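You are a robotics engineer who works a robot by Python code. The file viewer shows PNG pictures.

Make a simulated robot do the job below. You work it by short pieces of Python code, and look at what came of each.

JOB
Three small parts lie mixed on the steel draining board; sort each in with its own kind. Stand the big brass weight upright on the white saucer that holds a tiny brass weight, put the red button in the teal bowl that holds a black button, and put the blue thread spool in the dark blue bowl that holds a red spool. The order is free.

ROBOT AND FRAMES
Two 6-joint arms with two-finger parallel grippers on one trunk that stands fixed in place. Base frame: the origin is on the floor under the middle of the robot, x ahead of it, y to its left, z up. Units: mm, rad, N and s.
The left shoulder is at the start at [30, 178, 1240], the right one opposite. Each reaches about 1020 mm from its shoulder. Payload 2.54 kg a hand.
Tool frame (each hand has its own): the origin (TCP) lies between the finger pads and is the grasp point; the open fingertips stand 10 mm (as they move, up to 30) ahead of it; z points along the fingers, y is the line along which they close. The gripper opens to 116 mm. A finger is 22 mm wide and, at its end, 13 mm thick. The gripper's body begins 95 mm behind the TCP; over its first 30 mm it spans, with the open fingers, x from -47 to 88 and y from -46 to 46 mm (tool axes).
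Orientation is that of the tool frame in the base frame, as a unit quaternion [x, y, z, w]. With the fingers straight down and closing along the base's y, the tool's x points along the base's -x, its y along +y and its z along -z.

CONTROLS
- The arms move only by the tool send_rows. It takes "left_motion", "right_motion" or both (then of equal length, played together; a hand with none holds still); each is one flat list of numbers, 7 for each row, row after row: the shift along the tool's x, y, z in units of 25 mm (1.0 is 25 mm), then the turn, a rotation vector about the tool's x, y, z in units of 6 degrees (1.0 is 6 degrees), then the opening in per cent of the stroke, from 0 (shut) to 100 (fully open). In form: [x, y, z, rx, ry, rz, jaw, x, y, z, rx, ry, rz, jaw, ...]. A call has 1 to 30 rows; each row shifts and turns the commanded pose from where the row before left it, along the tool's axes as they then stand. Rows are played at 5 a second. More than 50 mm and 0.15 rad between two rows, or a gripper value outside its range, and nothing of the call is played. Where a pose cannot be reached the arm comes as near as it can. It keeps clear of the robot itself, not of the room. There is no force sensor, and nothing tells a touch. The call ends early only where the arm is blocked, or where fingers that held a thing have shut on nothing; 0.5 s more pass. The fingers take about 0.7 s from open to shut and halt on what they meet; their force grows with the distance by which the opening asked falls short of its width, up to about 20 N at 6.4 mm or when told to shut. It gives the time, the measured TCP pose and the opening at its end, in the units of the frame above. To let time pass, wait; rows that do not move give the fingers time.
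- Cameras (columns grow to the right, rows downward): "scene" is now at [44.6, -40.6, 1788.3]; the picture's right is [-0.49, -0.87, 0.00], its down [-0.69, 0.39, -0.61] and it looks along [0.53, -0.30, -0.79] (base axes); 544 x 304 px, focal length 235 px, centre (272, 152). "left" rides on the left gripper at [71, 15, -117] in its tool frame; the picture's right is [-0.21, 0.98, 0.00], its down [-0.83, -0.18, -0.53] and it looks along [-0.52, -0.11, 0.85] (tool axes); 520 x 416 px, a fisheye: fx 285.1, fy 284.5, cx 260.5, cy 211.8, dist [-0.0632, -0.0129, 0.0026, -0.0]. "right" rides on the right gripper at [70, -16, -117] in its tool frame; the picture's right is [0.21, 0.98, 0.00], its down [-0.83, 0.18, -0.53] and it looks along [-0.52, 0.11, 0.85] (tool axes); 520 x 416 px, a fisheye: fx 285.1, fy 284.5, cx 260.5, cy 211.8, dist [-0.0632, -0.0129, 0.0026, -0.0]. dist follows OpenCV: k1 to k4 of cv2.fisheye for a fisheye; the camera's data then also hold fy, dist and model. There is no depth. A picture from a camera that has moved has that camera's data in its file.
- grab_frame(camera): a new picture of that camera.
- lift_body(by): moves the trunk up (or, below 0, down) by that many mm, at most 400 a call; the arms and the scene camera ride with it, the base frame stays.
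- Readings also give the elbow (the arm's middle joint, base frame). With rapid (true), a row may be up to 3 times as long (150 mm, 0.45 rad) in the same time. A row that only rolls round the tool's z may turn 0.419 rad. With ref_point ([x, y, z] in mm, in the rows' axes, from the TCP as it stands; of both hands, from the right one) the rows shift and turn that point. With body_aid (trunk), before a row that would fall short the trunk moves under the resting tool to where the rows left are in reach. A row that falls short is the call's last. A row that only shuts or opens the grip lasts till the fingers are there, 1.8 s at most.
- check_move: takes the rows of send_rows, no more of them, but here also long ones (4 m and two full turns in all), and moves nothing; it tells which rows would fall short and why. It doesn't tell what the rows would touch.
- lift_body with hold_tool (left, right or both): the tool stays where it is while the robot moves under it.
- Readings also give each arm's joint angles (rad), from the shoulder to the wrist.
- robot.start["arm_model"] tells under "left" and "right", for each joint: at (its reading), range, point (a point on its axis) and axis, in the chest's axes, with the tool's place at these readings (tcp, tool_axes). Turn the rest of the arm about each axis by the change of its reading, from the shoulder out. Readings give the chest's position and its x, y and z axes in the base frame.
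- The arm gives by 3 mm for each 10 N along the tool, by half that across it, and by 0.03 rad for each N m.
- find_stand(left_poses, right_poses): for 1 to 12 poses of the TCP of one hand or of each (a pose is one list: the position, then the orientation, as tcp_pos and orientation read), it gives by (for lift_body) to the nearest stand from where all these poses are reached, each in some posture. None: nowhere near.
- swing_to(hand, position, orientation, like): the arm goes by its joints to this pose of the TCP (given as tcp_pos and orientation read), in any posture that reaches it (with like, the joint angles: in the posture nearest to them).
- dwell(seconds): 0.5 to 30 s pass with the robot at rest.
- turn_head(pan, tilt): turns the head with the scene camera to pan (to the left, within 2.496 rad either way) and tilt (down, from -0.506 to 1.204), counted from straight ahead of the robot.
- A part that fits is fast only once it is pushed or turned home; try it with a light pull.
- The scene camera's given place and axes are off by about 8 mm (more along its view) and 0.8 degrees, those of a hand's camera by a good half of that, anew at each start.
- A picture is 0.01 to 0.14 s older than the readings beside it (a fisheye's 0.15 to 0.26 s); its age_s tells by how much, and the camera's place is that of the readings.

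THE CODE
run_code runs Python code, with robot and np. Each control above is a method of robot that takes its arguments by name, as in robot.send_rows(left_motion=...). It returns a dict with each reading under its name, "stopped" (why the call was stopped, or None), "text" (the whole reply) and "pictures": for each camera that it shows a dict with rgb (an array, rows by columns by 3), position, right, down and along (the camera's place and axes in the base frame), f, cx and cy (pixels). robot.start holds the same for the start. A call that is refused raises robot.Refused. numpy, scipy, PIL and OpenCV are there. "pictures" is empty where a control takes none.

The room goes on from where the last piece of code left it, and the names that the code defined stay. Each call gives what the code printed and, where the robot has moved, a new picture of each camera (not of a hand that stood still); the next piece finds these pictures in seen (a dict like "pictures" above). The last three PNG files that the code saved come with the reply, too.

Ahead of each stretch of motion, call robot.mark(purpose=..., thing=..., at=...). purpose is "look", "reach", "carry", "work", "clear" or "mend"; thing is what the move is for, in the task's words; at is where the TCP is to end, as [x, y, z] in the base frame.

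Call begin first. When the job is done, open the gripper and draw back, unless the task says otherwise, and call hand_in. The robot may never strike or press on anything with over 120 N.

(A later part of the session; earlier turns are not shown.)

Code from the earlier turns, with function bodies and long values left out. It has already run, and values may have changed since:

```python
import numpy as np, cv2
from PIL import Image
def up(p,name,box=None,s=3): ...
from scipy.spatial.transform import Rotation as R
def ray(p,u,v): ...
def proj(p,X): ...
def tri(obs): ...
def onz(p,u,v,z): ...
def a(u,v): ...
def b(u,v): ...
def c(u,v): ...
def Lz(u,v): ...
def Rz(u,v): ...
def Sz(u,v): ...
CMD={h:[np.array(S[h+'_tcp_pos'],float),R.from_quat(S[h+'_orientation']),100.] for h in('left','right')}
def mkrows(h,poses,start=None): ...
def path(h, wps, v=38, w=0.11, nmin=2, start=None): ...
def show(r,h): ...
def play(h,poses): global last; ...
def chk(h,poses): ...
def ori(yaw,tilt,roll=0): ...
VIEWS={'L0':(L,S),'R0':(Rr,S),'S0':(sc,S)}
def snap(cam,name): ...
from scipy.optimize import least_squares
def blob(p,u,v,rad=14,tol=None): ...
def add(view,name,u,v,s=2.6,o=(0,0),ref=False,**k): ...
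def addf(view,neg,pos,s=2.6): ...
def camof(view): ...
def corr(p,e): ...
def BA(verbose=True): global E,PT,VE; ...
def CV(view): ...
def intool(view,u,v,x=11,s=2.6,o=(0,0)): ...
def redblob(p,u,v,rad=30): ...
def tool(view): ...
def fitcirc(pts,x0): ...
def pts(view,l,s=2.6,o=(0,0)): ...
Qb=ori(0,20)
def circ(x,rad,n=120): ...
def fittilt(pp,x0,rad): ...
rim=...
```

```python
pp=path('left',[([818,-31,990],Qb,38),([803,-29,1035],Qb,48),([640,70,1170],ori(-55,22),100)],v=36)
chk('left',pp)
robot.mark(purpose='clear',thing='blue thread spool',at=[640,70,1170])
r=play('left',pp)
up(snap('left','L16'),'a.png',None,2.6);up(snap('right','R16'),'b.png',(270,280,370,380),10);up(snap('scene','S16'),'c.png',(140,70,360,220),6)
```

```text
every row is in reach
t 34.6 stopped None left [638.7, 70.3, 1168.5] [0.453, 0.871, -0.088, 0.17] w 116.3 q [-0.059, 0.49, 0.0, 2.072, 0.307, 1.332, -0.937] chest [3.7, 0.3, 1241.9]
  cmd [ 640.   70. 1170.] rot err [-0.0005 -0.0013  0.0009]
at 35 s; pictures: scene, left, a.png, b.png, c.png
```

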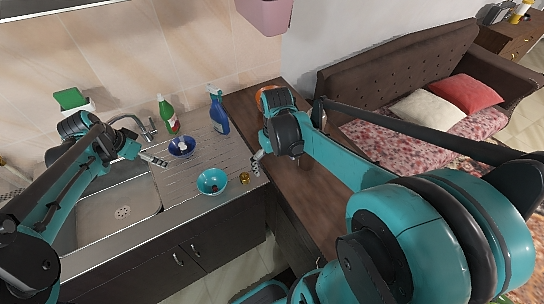

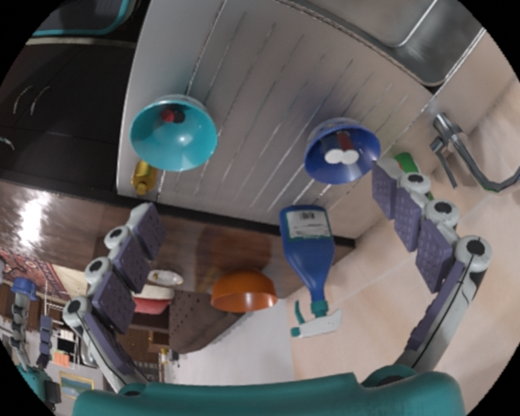

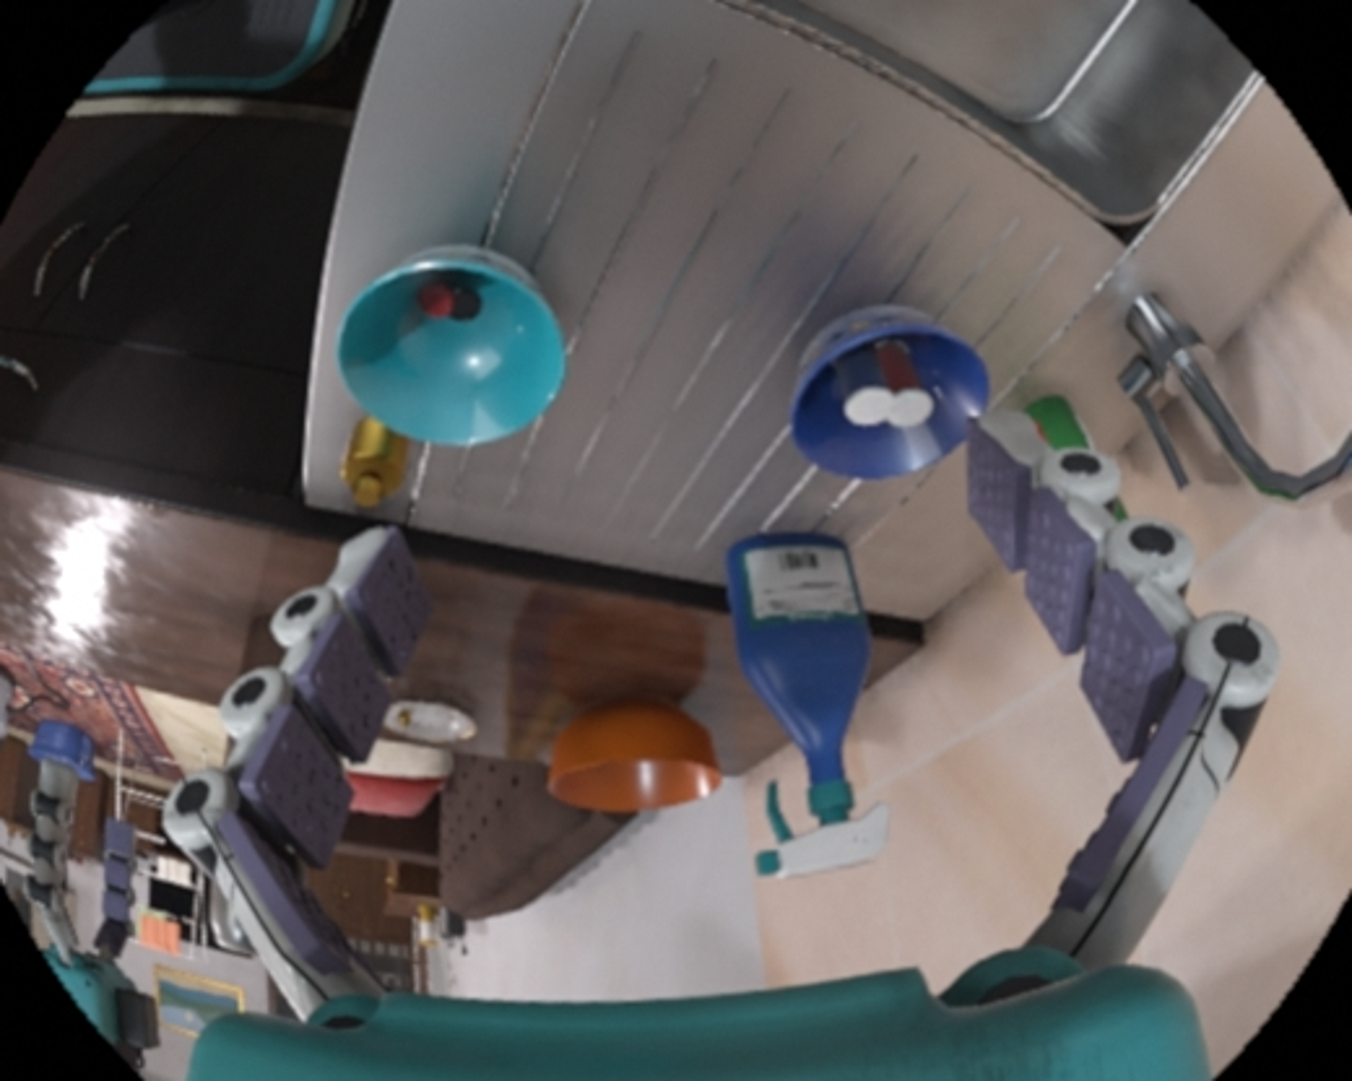

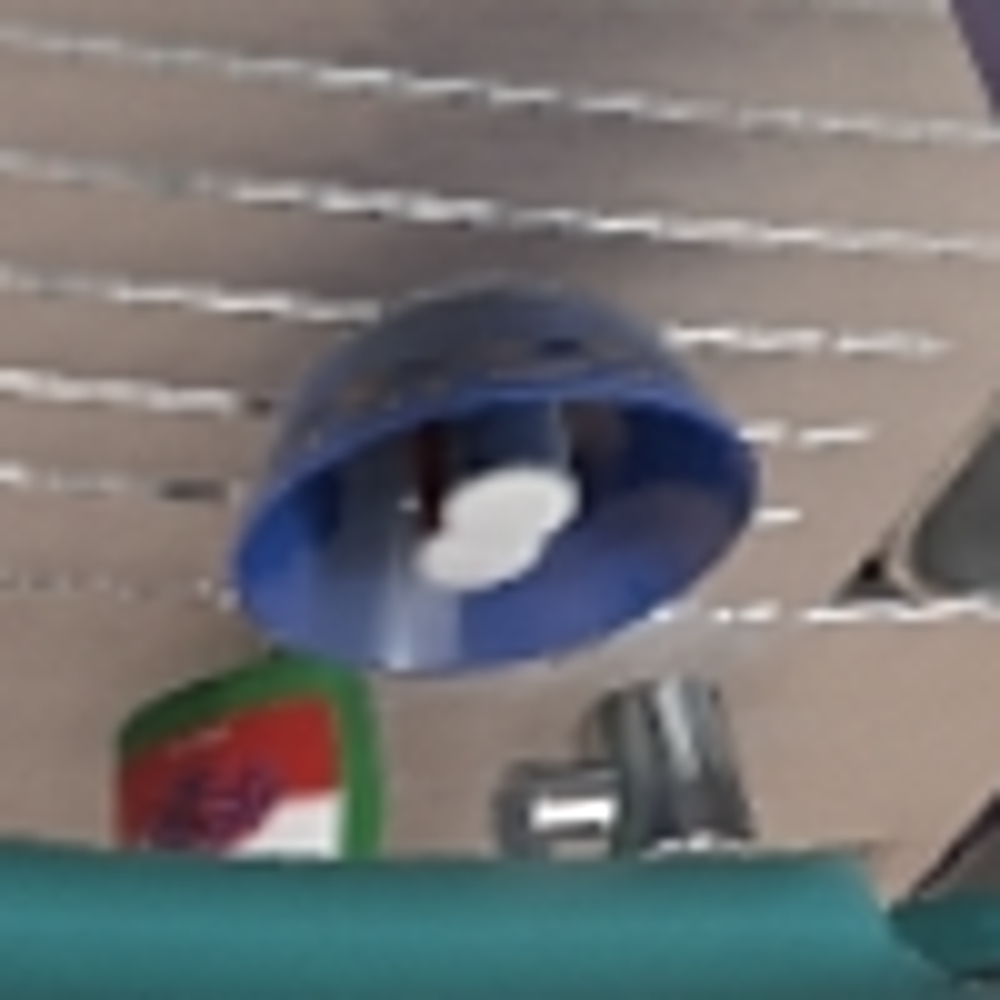

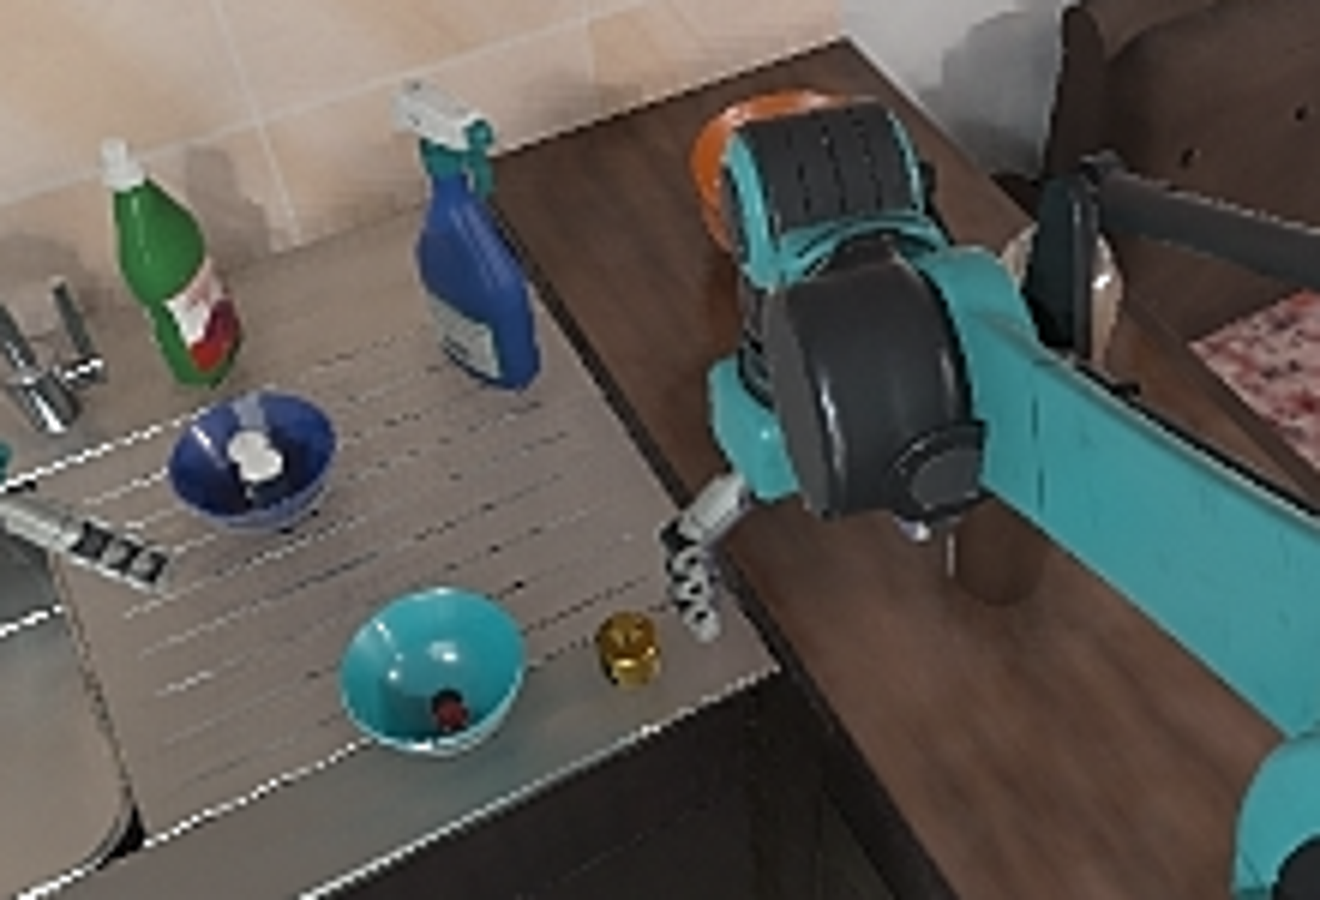

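```python
add('L16','tiny',403,721);add('L16','knob',368,499);add('L16','corner',305,504);add('L16','edge',411,526);add('L16','sinkb',1128,246);add('L16','black',463,303)
BA()
print('wood z',tri(pts('L16',[(923,642)])+pts('L12',[(364,775)])+pts('L13',[(355,848)])),tri(pts('L16',[(923,623)])+pts('L12',[(365,745)])+pts('L13',[(358,820)])))
sp=pts('L16',[(477,728),(430,702),(440,743)])+pts('L0',[(175,578),(320,812),(150,630),(343,770),(280,640),(215,750)],7,(0,150))+pts('L7',[(100,695),(80,712),(50,642)])+pts('L8',[(72,748)])
print('saucer',fitcirc(sp,[655,-600,940,55]))
print('orange',fitcirc(pts('L16',[(547,782),(721,778),(635,811),(640,759)])+pts('L7',[(193,848),(300,893)])+pts('L9',[(180,785),(80,775)])+pts('S16',[(692,160),(790,92)],6,(140,70)),[880,-550,1010,100]))
# flask silhouette rays
fl={'Rnear':pts('R0',[(565,112),(430,175),(300,260),(160,370),(10,520)],5,(0,100)),'Rfar':pts('R0',[(655,240),(480,450),(340,620),(228,790),(190,830),(110,965),(50,1025)],5,(0,100)),
'Lnear':pts('L0',[(195,130),(100,205),(5,280)],7,(0,150)),'Lfar':pts('L0',[(275,310),(150,425),(75,505),(5,605)],7,(0,150)),
'Sleft':pts('S16',[(948,570),(1003,255)],6,(140,70)),'Sright':pts('S16',[(1040,570),(1120,290)],6,(140,70))}
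for k,l in fl.items():
    out=[]
    for q in l:
        o,d=ray(*q);c0=np.array([500,-475]);t=((c0-o[:2])@d[:2])/(d[:2]@d[:2]);out.append((o+d*t).round().tolist())
    print(k,out)
print('S top',[onz(*pts('S16',[(1060,215)],6,(140,70))[0],z) for z in (1150,1200,1250)])
print('weight',[onz(*q,938) for q in pts('L5',[(172,455),(205,408),(290,490),(245,541)])],[onz(*q,900) for q in pts('L5',[(270,368),(331,425)])])
up(VIEWS['L16'][0],'a.png',(30,200,230,400),6);up(VIEWS['R16'][0],'b.png',(0,100,180,340),5)
```

```text
left [  0.2  -3.5   2.9 -11.9  -0.5  -3.7] [0.4 1.8 1.7 2.2 2.2 1.1]
right [ 1.5 -4.7 -7.4 -1.9  8.3  3.1] [0.6 2.4 2.4 4.1 2.8 1.5]
scene [ 1.9 -2.4  3.8  4.7 10.7 -1.9] [5.1 5.1 5.1 4.9 5.1 4.8]
black [598.  -82.3 900.8] [1.2 0.9 2.5]
button [573.4  95.  899.5] [1.5 0.5 3.1]
corner [ 512.8 -303.6  893.7] [1.4 1.3 2.6]
drain [782.3 331.3 743.6] [ 9.9  7.7 12.3]
edge [ 601.  -303.6  895.5] [1.3 1.5 2.8]
h1 [571.9  92.6 906.3] [2.4 0.8 5.8]
h2 [571.5  98.3 905.5] [2.5 0.7 5.9]
knob [ 566.9 -211.8  949.3] [1.2 1.  2.4]
rspool [852.9 -30.2 951.6] [1.7 0.7 2.4]
sinkb [954.7 130.8 897.2] [2.5 1.3 3. ]
sinkf [600.5 130.8 895.6] [1.5 1.2 2.5]
spool [ 755.6 -187.1  945.4] [1.5 0.9 2.4]
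spool2 [ 769.4 -160.1  945.5] [1.5 1.1 2.9]
tiny [ 631.2 -595.8  940.3] [1.9 6.6 3.8]
[11.9 11.7 11.5] {'L0': ([[71.8, -12.9], [72.7, -37.0], [73.5, -61.4]], 116.1), 'L1': ([[37.9, 6.6], [38.6, -17.5], [39.3, -41.9]], 49.2), 'L2': ([[33.7, 7.0], [34.5, -17.1], [35.2, -41.5]], 40.8), 'R0': ([[71.4, -12.4], [72.2, -36.5], [72.9, -60.7]], 115.9)}
big res [(('L1', 'knob'), array([-1.5,  1.6])), (('R0', 'sinkb'), array([-1.9,  0.5])), (('L7', 'rspool'), array([1.2, 0.4])), (('L5', 'corner'), array([-0. , -1.1])), (('L16', 'tiny'), array([ 1.2, -0.1])), (('L16', 'sinkb'), array([-0.7, -0.8]))] rms 0.438373394999301
wood z (array([1101. , -299.1,  927.6]), [2.4, 2.5, 2.6]) (array([1111.3, -305.4,  902.2]), [1.1, 1.9, 0.8])
saucer (array([ 658.7, -600.5,  939.2,   56.9]), array([ 1.2, -1.1,  0.2,  0.2,  0.1,  0.3,  0.3, -0. ,  0.7,  1.2, -2.3,
       -0.3, -2. ]))
orange (array([ 871.5, -529.7, 1012. ,   94.4]), array([-0.2,  1.5, -0.2,  0.6,  0.3, -1.6, -1.4,  1.4, -0.1, -0.8]))
Rnear [[468.0, -495.0, 894.0], [463.0, -497.0, 978.0], [461.0, -498.0, 1043.0], [461.0, -498.0, 1103.0], [463.0, -497.0, 1161.0]]
Rfar [[513.0, -462.0, 885.0], [518.0, -455.0, 1023.0], [519.0, -455.0, 1098.0], [520.0, -453.0, 1154.0], [519.0, -454.0, 1168.0], [519.0, -454.0, 1205.0], [516.0, -458.0, 1225.0]]
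Lnear [[463.0, -478.0, 915.0], [461.0, -478.0, 969.0], [458.0, -478.0, 1019.0]]
Lfar [[530.0, -469.0, 922.0], [527.0, -470.0, 994.0], [526.0, -470.0, 1037.0], [529.0, -469.0, 1081.0]]
Sleft [[517.0, -455.0, 906.0], [517.0, -456.0, 1227.0]]
Sright [[470.0, -502.0, 933.0], [467.0, -505.0, 1218.0]]
S top [array([ 595. , -569.4, 1150. ]), array([ 552. , -528.1, 1200. ]), array([ 509. , -486.8, 1250. ])]
weight [array([ 552.5, -221.7,  938. ]), array([ 543.9, -201.5,  938. ]), array([ 574. , -184.9,  938. ]), array([ 584.9, -209.1,  938. ])] [array([ 546.7, -202.1,  900. ]), array([ 571.2, -188.2,  900. ])]
at 35 s; pictures: a.png, b.png
```

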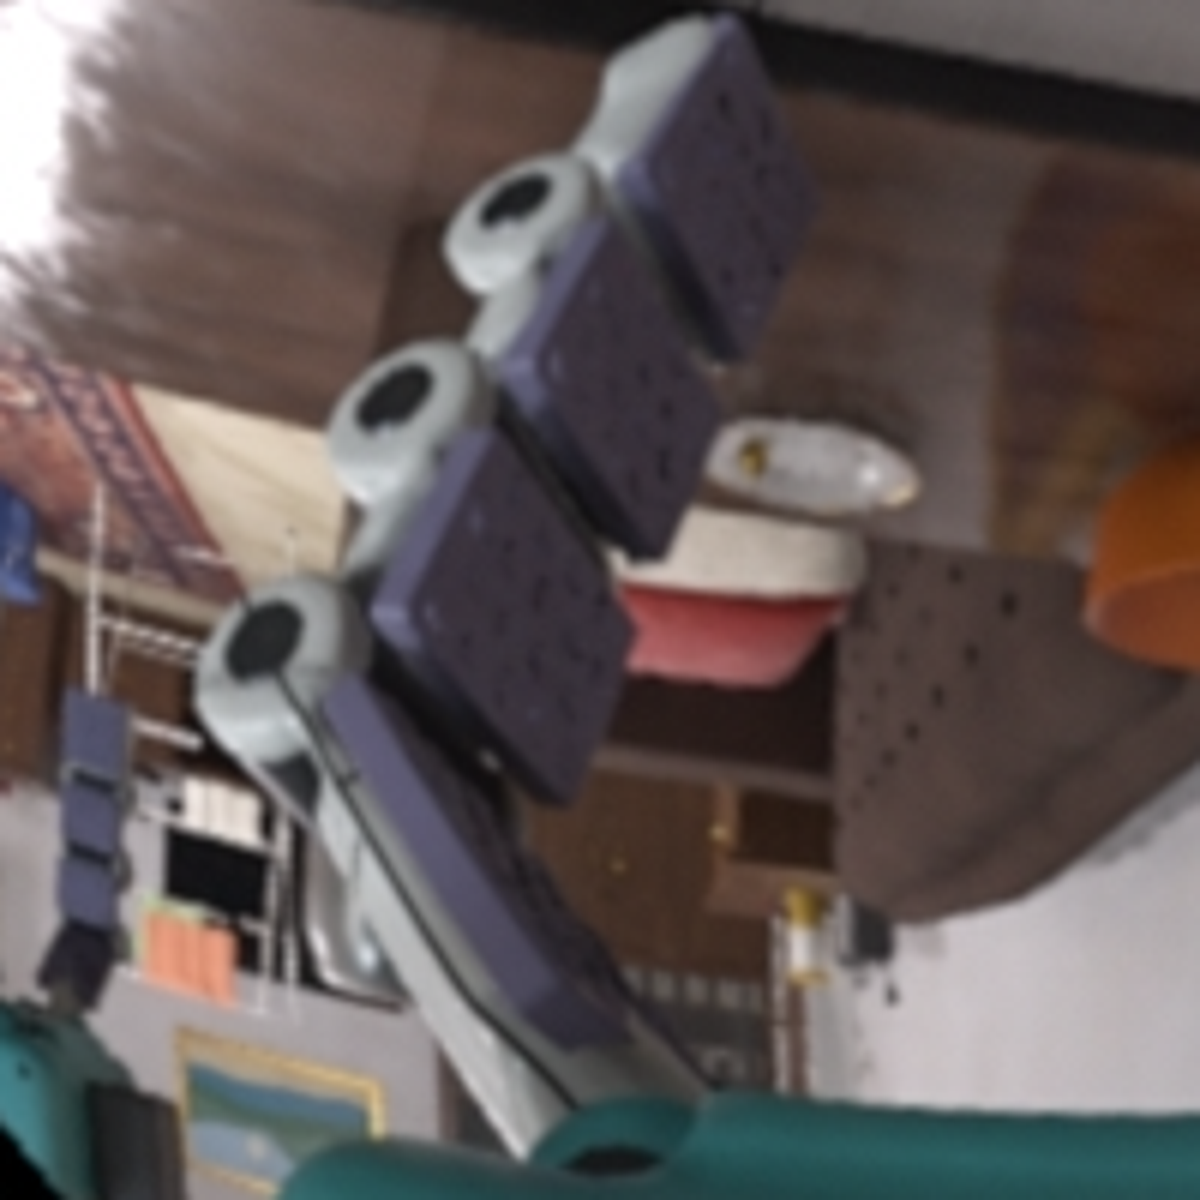

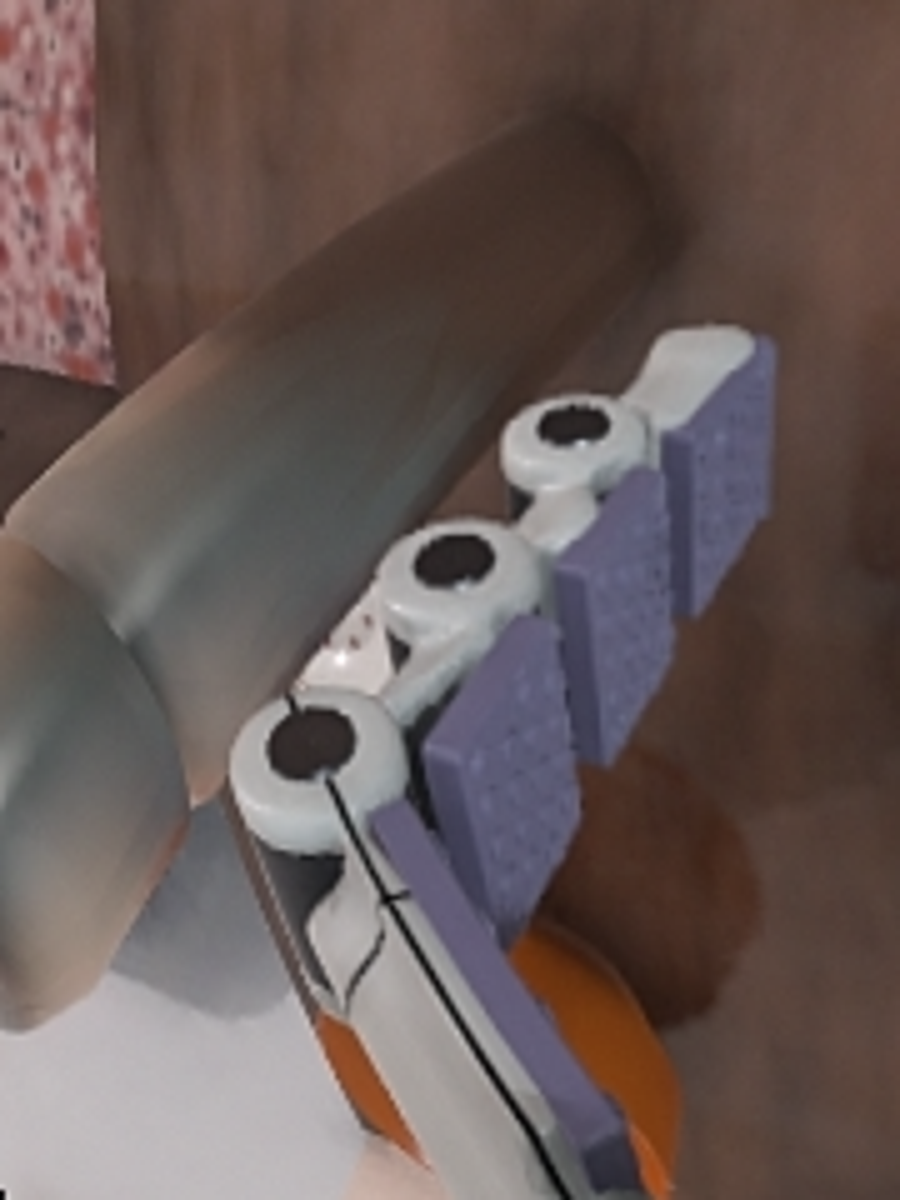

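```python
def armframe(r,h):
    q=r[h+'_joint angles'];sg=1 if h=='left' else -1
    Q=R.from_quat(r[h+'_orientation']);W=np.array(r[h+'_tcp_pos'])-245*Q.apply([0,0,1]);Rz_=R.from_euler('z',sg*q[0])
    return W-Rz_.apply([100,0,0]),Rz_
def inarm(view,h):
    O,Q=armframe(VIEWS[view][1],h);p=dict(CV(view));p['position']=Q.inv().apply(p['position']-O)
    for k in('right','down','along'):p[k]=Q.inv().apply(p[k])
    return p
def ap(view,h,u,v,s,o): return (inarm(view,h),o[0]+u/s-.5,o[1]+v/s-.5)
ob=[ap('S1','left',262,420,5,(100,80)),ap('S7','left',650,140,9,(150,110)),ap('S5','left',425,72,10,(170,140)),ap('S13','left',420,205,12,(150,110))]
print(tri(ob),tri(ob+[ap('S0','right',725,270,7,(220,60))]))
print([o[0]['position'].round() for o in ob],inarm('S0','right')['position'])
for q in pts('L16',[(312,965),(400,1000)],6,(30,200)):
    o,d=ray(*q);c0=np.array([493,-477]);t=((c0-o[:2])@d[:2])/(d[:2]@d[:2]);print((o+d*t).round())
from PIL import ImageDraw
def overlay(view,h,box,s,name):
    p=inarm(view,h);im=Image.fromarray(p['rgb']).crop(box);im=im.resize((im.width*s,im.height*s),Image.BICUBIC);D=ImageDraw.Draw(im)
    O,Q=armframe(VIEWS[view][1],h);el=Q.inv().apply(np.array(VIEWS[view][1][h+'_elbow'])-O)
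    f=lambda X:tuple((proj(p,X)+.5-np.array(box[:2]))*s)
    for y,col in((0,'yellow'),(-50,'red'),(50,'lime')):
        D.line([f(el+[0,y,0]),f([0,y,0]),f([100,y,0])],fill=col)
    D.line([f([0,-50,0]),f([0,50,0])],fill='white');D.line([f([0,0,0]),f([0,0,70])],fill='white')
    im.save(name)
overlay('S7','left',(120,90,260,250),7,'a.png');overlay('S16','right',(240,70,460,250),6,'b.png')
```

```text
(array([ 13.6, -65. ,  57.1]), [1.9, 2.5, 3.2, 3.1]) (array([  7.9, -66.7,  64.3]), [2.5, 3.4, 3.1, 2.4, 2.9])
[array([-403., -217.,  534.]), array([-478., -189.,  555.]), array([-406., -195.,  564.]), array([-555., -209.,  603.])] [-306.38348981  133.98249209  360.16748628]
[ 458. -470. 1227.]
[ 492. -477. 1232.]
at 35 s; pictures: a.png, b.png
```

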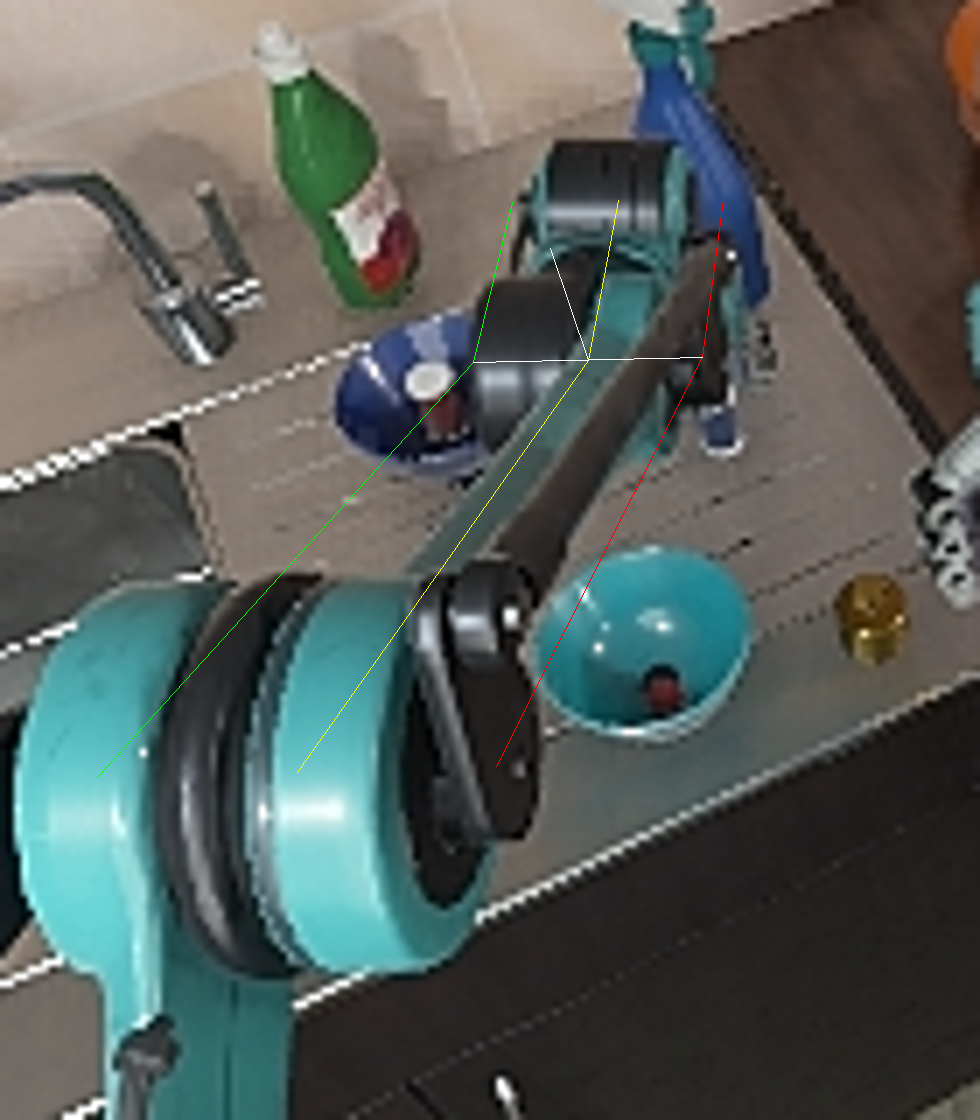

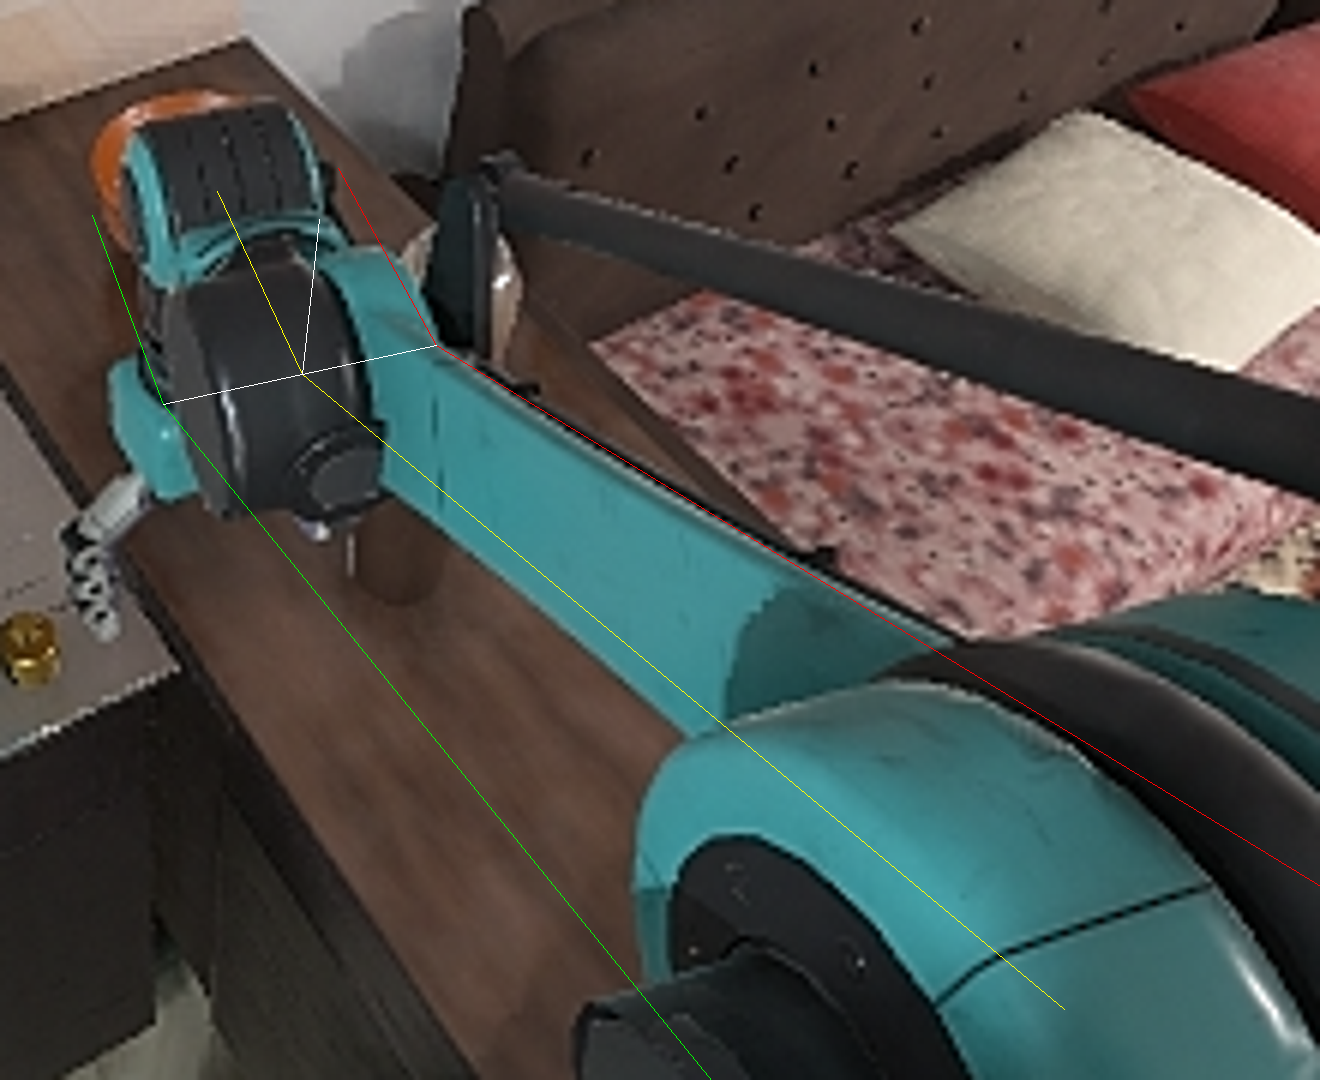

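```python
print('body top',fitcirc(pts('L5',[(172,455),(205,408),(290,490),(245,541),(265,440)])+pts('L6',[(107,505),(145,461),(228,555),(195,603),(200,490)])+pts('R7',[(407,215),(573,205),(490,148)],6,(190,180)),[566,-209,936,21]))
print('knob top',fitcirc(pts('L5',[(170,500),(187,482),(216,520),(202,538)])+pts('L6',[(103,565),(118,549),(150,585),(138,604)])+pts('R7',[(493,288)],6,(190,180)),[566,-209,950,10]))
print('base',[round(float(np.linalg.norm(onz(*q,900)[:2]-[566,-209]))) for q in pts('L5',[(270,368),(310,383),(331,425)])+pts('L6',[(210,407),(260,428),(281,480)])])
print('nozzle',tri(pts('L16',[(765,863)])+pts('S16',[(478,130)],6,(140,70))))
SH=np.array([31.,-178.,1239.])
def ik(P,Q,lift):
    d=Q.apply([0,0,1]);W=np.array(P)-245*d;v=W-SH-[0,0,lift];yaw=np.arctan2(v[1],v[0]);r=np.hypot(v[0],v[1])-100;D=np.hypot(r,v[2])
    if D>680: return None
    a=np.arctan2(r,v[2]);q2=a-np.arccos((353.6**2+D*D-326.5**2)/(2*353.6*D));q4=np.arctan2(r-353.6*np.sin(q2),v[2]-353.6*np.cos(q2))%(2*np.pi)
    e=np.array([np.cos(yaw),np.sin(yaw),0]);q6=np.arccos(d@e)
    fl=-(np.array([493,-477])-SH[:2])@np.array([-e[1],e[0]])
    return dict(W=W.round(),yaw=round(np.degrees(yaw),1),D=round(D),q2=round(q2,2),q4=round(q4,2),q6=round(q6,2),flask=round(fl-36-77))
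def gpose(xy,floor,az,th,z0=20,s0=5):
    Q=ori(az,th);f=np.array([np.cos(np.radians(az)),np.sin(np.radians(az)),0])
    return np.array([xy[0],xy[1],floor+z0])+s0*f-Q.apply([11,0,30]),Q
for lift in(0,-100,-150,-200):
    for az in(-25,-40): print(lift,'pick',az,ik(*gpose((566,-209),900,az,57),lift))
    for az in(-100,-108,-114): print(lift,'place',az,ik(*gpose((668,-597),931,az,57),lift))
A=gpose((566,-209),900,-35,57);B=gpose((668,-597),931,-108,57)
print(robot.find_stand(right_poses=[list(map(float,list(x[0])+list(x[1].as_quat()))) for x in(A,B)])['text'])
```

```text
body top (array([ 567.2, -211.1,  931. ,   21.9]), array([-0.1, -0.7, -1.2,  0.6,  0.9, -0.6,  0.9, -0.1,  0.2, -0.3, -0.1,
        0.3,  0.3]))
knob top (array([ 566.3, -210. ,  951.5,    8.4]), array([-0.2, -0.5,  0.1, -0.1,  0.1,  0.7, -0.4,  0.3, -0. ]))
base [20, 22, 21, 20, 22, 22]
nozzle (array([ 852.2, -256.1, 1159. ]), [3.7, 3.7])
0 pick -25 {'W': array([ 367., -116., 1079.]), 'yaw': np.float64(10.4), 'D': 290, 'q2': np.float64(1.11), 'q4': np.float64(3.37), 'q6': np.float64(0.82), 'flask': 265}
0 pick -40 {'W': array([ 398.,  -68., 1079.]), 'yaw': np.float64(16.7), 'D': 325, 'q2': np.float64(1.08), 'q4': np.float64(3.23), 'q6': np.float64(1.09), 'flask': 306}
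0 place -100 {'W': array([ 706., -381., 1110.]), 'yaw': np.float64(-16.7), 'D': 619, 'q2': np.float64(1.37), 'q4': np.float64(2.23), 'q6': np.float64(1.47), 'flask': 41}
0 place -108 {'W': array([ 736., -388., 1110.]), 'yaw': np.float64(-16.6), 'D': 648, 'q2': np.float64(1.48), 'q4': np.float64(2.09), 'q6': np.float64(1.59), 'flask': 42}
0 place -114 {'W': array([ 757., -396., 1110.]), 'yaw': np.float64(-16.7), 'D': 671, 'q2': np.float64(1.61), 'q4': np.float64(1.94), 'q6': np.float64(1.68), 'flask': 40}
-100 pick -25 {'W': array([ 367., -116., 1079.]), 'yaw': np.float64(10.4), 'D': 249, 'q2': np.float64(0.72), 'q4': np.float64(3.11), 'q6': np.float64(0.82), 'flask': 265}
-100 pick -40 {'W': array([ 398.,  -68., 1079.]), 'yaw': np.float64(16.7), 'D': 289, 'q2': np.float64(0.73), 'q4': np.float64(3.0), 'q6': np.float64(1.09), 'flask': 306}
-100 place -100 {'W': array([ 706., -381., 1110.]), 'yaw': np.float64(-16.7), 'D': 606, 'q2': np.float64(1.17), 'q4': np.float64(2.11), 'q6': np.float64(1.47), 'flask': 41}
-100 place -108 {'W': array([ 736., -388., 1110.]), 'yaw': np.float64(-16.6), 'D': 636, 'q2': np.float64(1.27), 'q4': np.float64(1.99), 'q6': np.float64(1.59), 'flask': 42}
-100 place -114 {'W': array([ 757., -396., 1110.]), 'yaw': np.float64(-16.7), 'D': 659, 'q2': np.float64(1.38), 'q4': np.float64(1.87), 'q6': np.float64(1.68), 'flask': 40}
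-150 pick -25 {'W': array([ 367., -116., 1079.]), 'yaw': np.float64(10.4), 'D': 242, 'q2': np.float64(0.51), 'q4': np.float64(2.93), 'q6': np.float64(0.82), 'flask': 265}
-150 pick -40 {'W': array([ 398.,  -68., 1079.]), 'yaw': np.float64(16.7), 'D': 283, 'q2': np.float64(0.55), 'q4': np.float64(2.84), 'q6': np.float64(1.09), 'flask': 306}
-150 place -100 {'W': array([ 706., -381., 1110.]), 'yaw': np.float64(-16.7), 'D': 605, 'q2': np.float64(1.08), 'q4': np.float64(2.03), 'q6': np.float64(1.47), 'flask': 41}
-150 place -108 {'W': array([ 736., -388., 1110.]), 'yaw': np.float64(-16.6), 'D': 636, 'q2': np.float64(1.19), 'q4': np.float64(1.92), 'q6': np.float64(1.59), 'flask': 42}
-150 place -114 {'W': array([ 757., -396., 1110.]), 'yaw': np.float64(-16.7), 'D': 659, 'q2': np.float64(1.3), 'q4': np.float64(1.8), 'q6': np.float64(1.68), 'flask': 40}
-200 pick -25 {'W': array([ 367., -116., 1079.]), 'yaw': np.float64(10.4), 'D': 245, 'q2': np.float64(0.31), 'q4': np.float64(2.71), 'q6': np.float64(0.82), 'flask': 265}
-200 pick -40 {'W': array([ 398.,  -68., 1079.]), 'yaw': np.float64(16.7), 'D': 286, 'q2': np.float64(0.38), 'q4': np.float64(2.66), 'q6': np.float64(1.09), 'flask': 306}
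-200 place -100 {'W': array([ 706., -381., 1110.]), 'yaw': np.float64(-16.7), 'D': 609, 'q2': np.float64(1.01), 'q4': np.float64(1.94), 'q6': np.float64(1.47), 'flask': 41}
-200 place -108 {'W': array([ 736., -388., 1110.]), 'yaw': np.float64(-16.6), 'D': 639, 'q2': np.float64(1.13), 'q4': np.float64(1.82), 'q6': np.float64(1.59), 'flask': 42}
-200 place -114 {'W': array([ 757., -396., 1110.]), 'yaw': np.float64(-16.7), 'D': 662, 'q2': np.float64(1.24), 'q4': np.float64(1.7), 'q6': np.float64(1.68), 'flask': 40}
by: -200.0
at 35 s; pictures: scene
```

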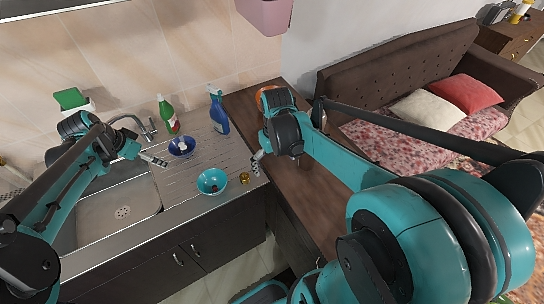

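```python
Gw,Qw=gpose((566.7,-210.5),900,-38,57,z0=35,s0=5)
print(Gw,ik(Gw,Qw,-150))
robot.mark(purpose='reach',thing='big brass weight',at=Gw.tolist())
r=robot.lift_body(by=-150,hold_tool='left');last=r;print(r['text'])
CMD['right']=[np.array(r['right_tcp_pos']),R.from_quat(r['right_orientation']),100]
zw=Qw.apply([0,0,1]);Pre=Gw-35*zw+[0,0,25]
pp=path('right',[(Pre,Qw,40)],v=34)
print(len(pp),Pre,[ik(p[0],p[1],-150) for p in pp[::3]])
chk('right',pp+[(Gw,Qw,40)])
up(snap('right','R17'),'a.png',None,2.2);snap('scene','S17');snap('left','L17')
```

```text
[ 555.53460656 -201.77663859  960.5645473 ] {'W': array([ 394.,  -75., 1094.]), 'yaw': np.float64(15.8), 'D': 277, 'q2': np.float64(0.49), 'q4': np.float64(2.8), 'q6': np.float64(1.05), 'flask': 301}
t: 37.3
left_tcp_pos: [639.2, 70.6, 1169.7]
left_orientation: [0.453, 0.871, -0.086, 0.169]
left_width: 116.3
left_joint angles: [-0.058, 0.37, 0.0, 1.644, 0.305, 1.333, -0.937]
left_elbow: [154.1, 169.9, 1419.7]
right_tcp_pos: [412.9, -265.0, 1031.5]
right_orientation: [0.0, 1.0, 0.0, -0.001]
right_width: 115.9
right_joint angles: [0.225, 0.03, 0.0, 2.112, 0.0, 1.571, -0.225]
right_elbow: [38.9, -179.3, 1442.9]
trunk travel left (down, up): [-138.0, 402.0]
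chest position: [1.5, -0.8, 1093.1]
chest axes: [[1.0, 0.0, -0.0025], [0.0, 1.0, 0.0002], [0.0025, -0.0002, 1.0]]
head pan, tilt: [-0.511, 0.915]
13 [ 532.40375664 -183.70483802 1004.62691352] [{'W': array([ 410., -260., 1276.]), 'yaw': np.float64(-12.2), 'D': 343, 'q2': np.float64(0.02), 'q4': np.float64(2.11), 'q6': np.float64(1.54), 'flask': 81}, {'W': array([ 385., -216., 1260.]), 'yaw': np.float64(-6.1), 'D': 308, 'q2': np.float64(-0.04), 'q4': np.float64(2.16), 'q6': np.float64(1.31), 'flask': 135}, {'W': array([ 366., -159., 1226.]), 'yaw': np.float64(3.2), 'D': 273, 'q2': np.float64(-0.02), 'q4': np.float64(2.3), 'q6': np.float64(1.11), 'flask': 211}, {'W': array([ 363.,  -98., 1177.]), 'yaw': np.float64(13.5), 'D': 257, 'q2': np.float64(0.13), 'q4': np.float64(2.51), 'q6': np.float64(1.06), 'flask': 286}, {'W': array([ 370.,  -57., 1138.]), 'yaw': np.float64(19.6), 'D': 265, 'q2': np.float64(0.31), 'q4': np.float64(2.65), 'q6': np.float64(1.1), 'flask': 324}]
every row is in reach
at 37 s; pictures: scene, right, a.png
```

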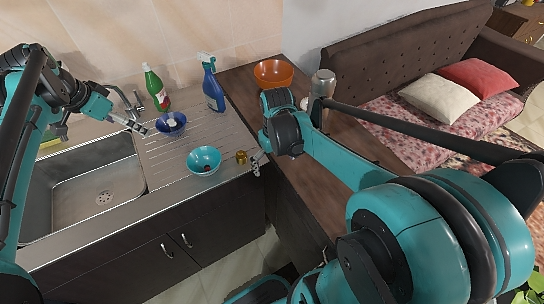

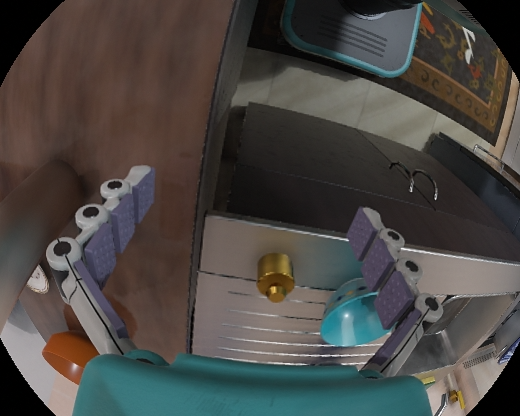

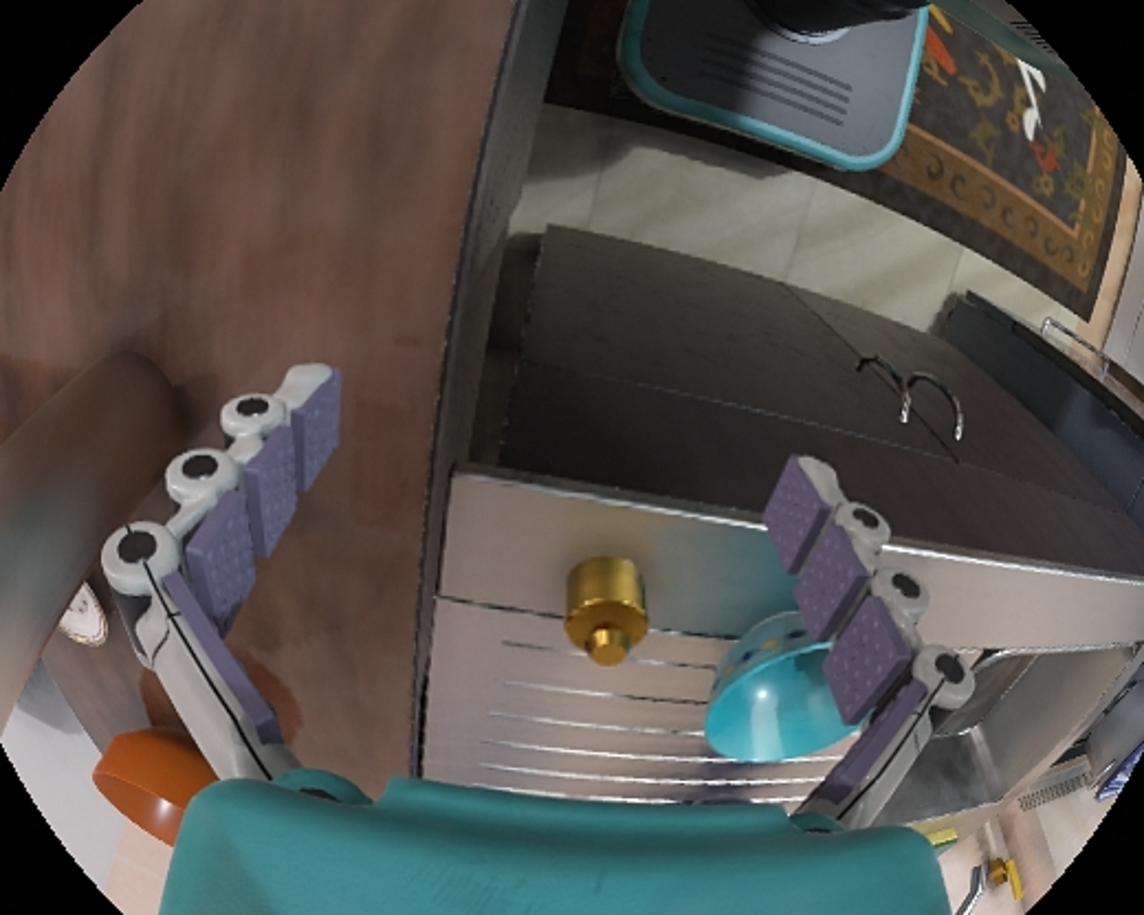

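```python
r=play('right',pp)
up(snap('right','R18'),'a.png',None,2.6);up(snap('scene','S18'),'b.png',(170,50,370,200),6);up(snap('left','L18'),'c.png',(30,130,230,330),6)
```

```text
t 41.4 stopped None right [530.5, -184.7, 1004.2] [0.284, 0.831, -0.156, 0.452] w 45.6 q [-0.346, 0.312, 0.0, 2.674, -0.92, 1.105, 1.239] chest [1.6, -0.4, 1093.2]
  cmd [ 532.4 -183.7 1004.6] rot err [-0.0035 -0.0003  0.0032]
at 41 s; pictures: scene, right, a.png, b.png, c.png
```

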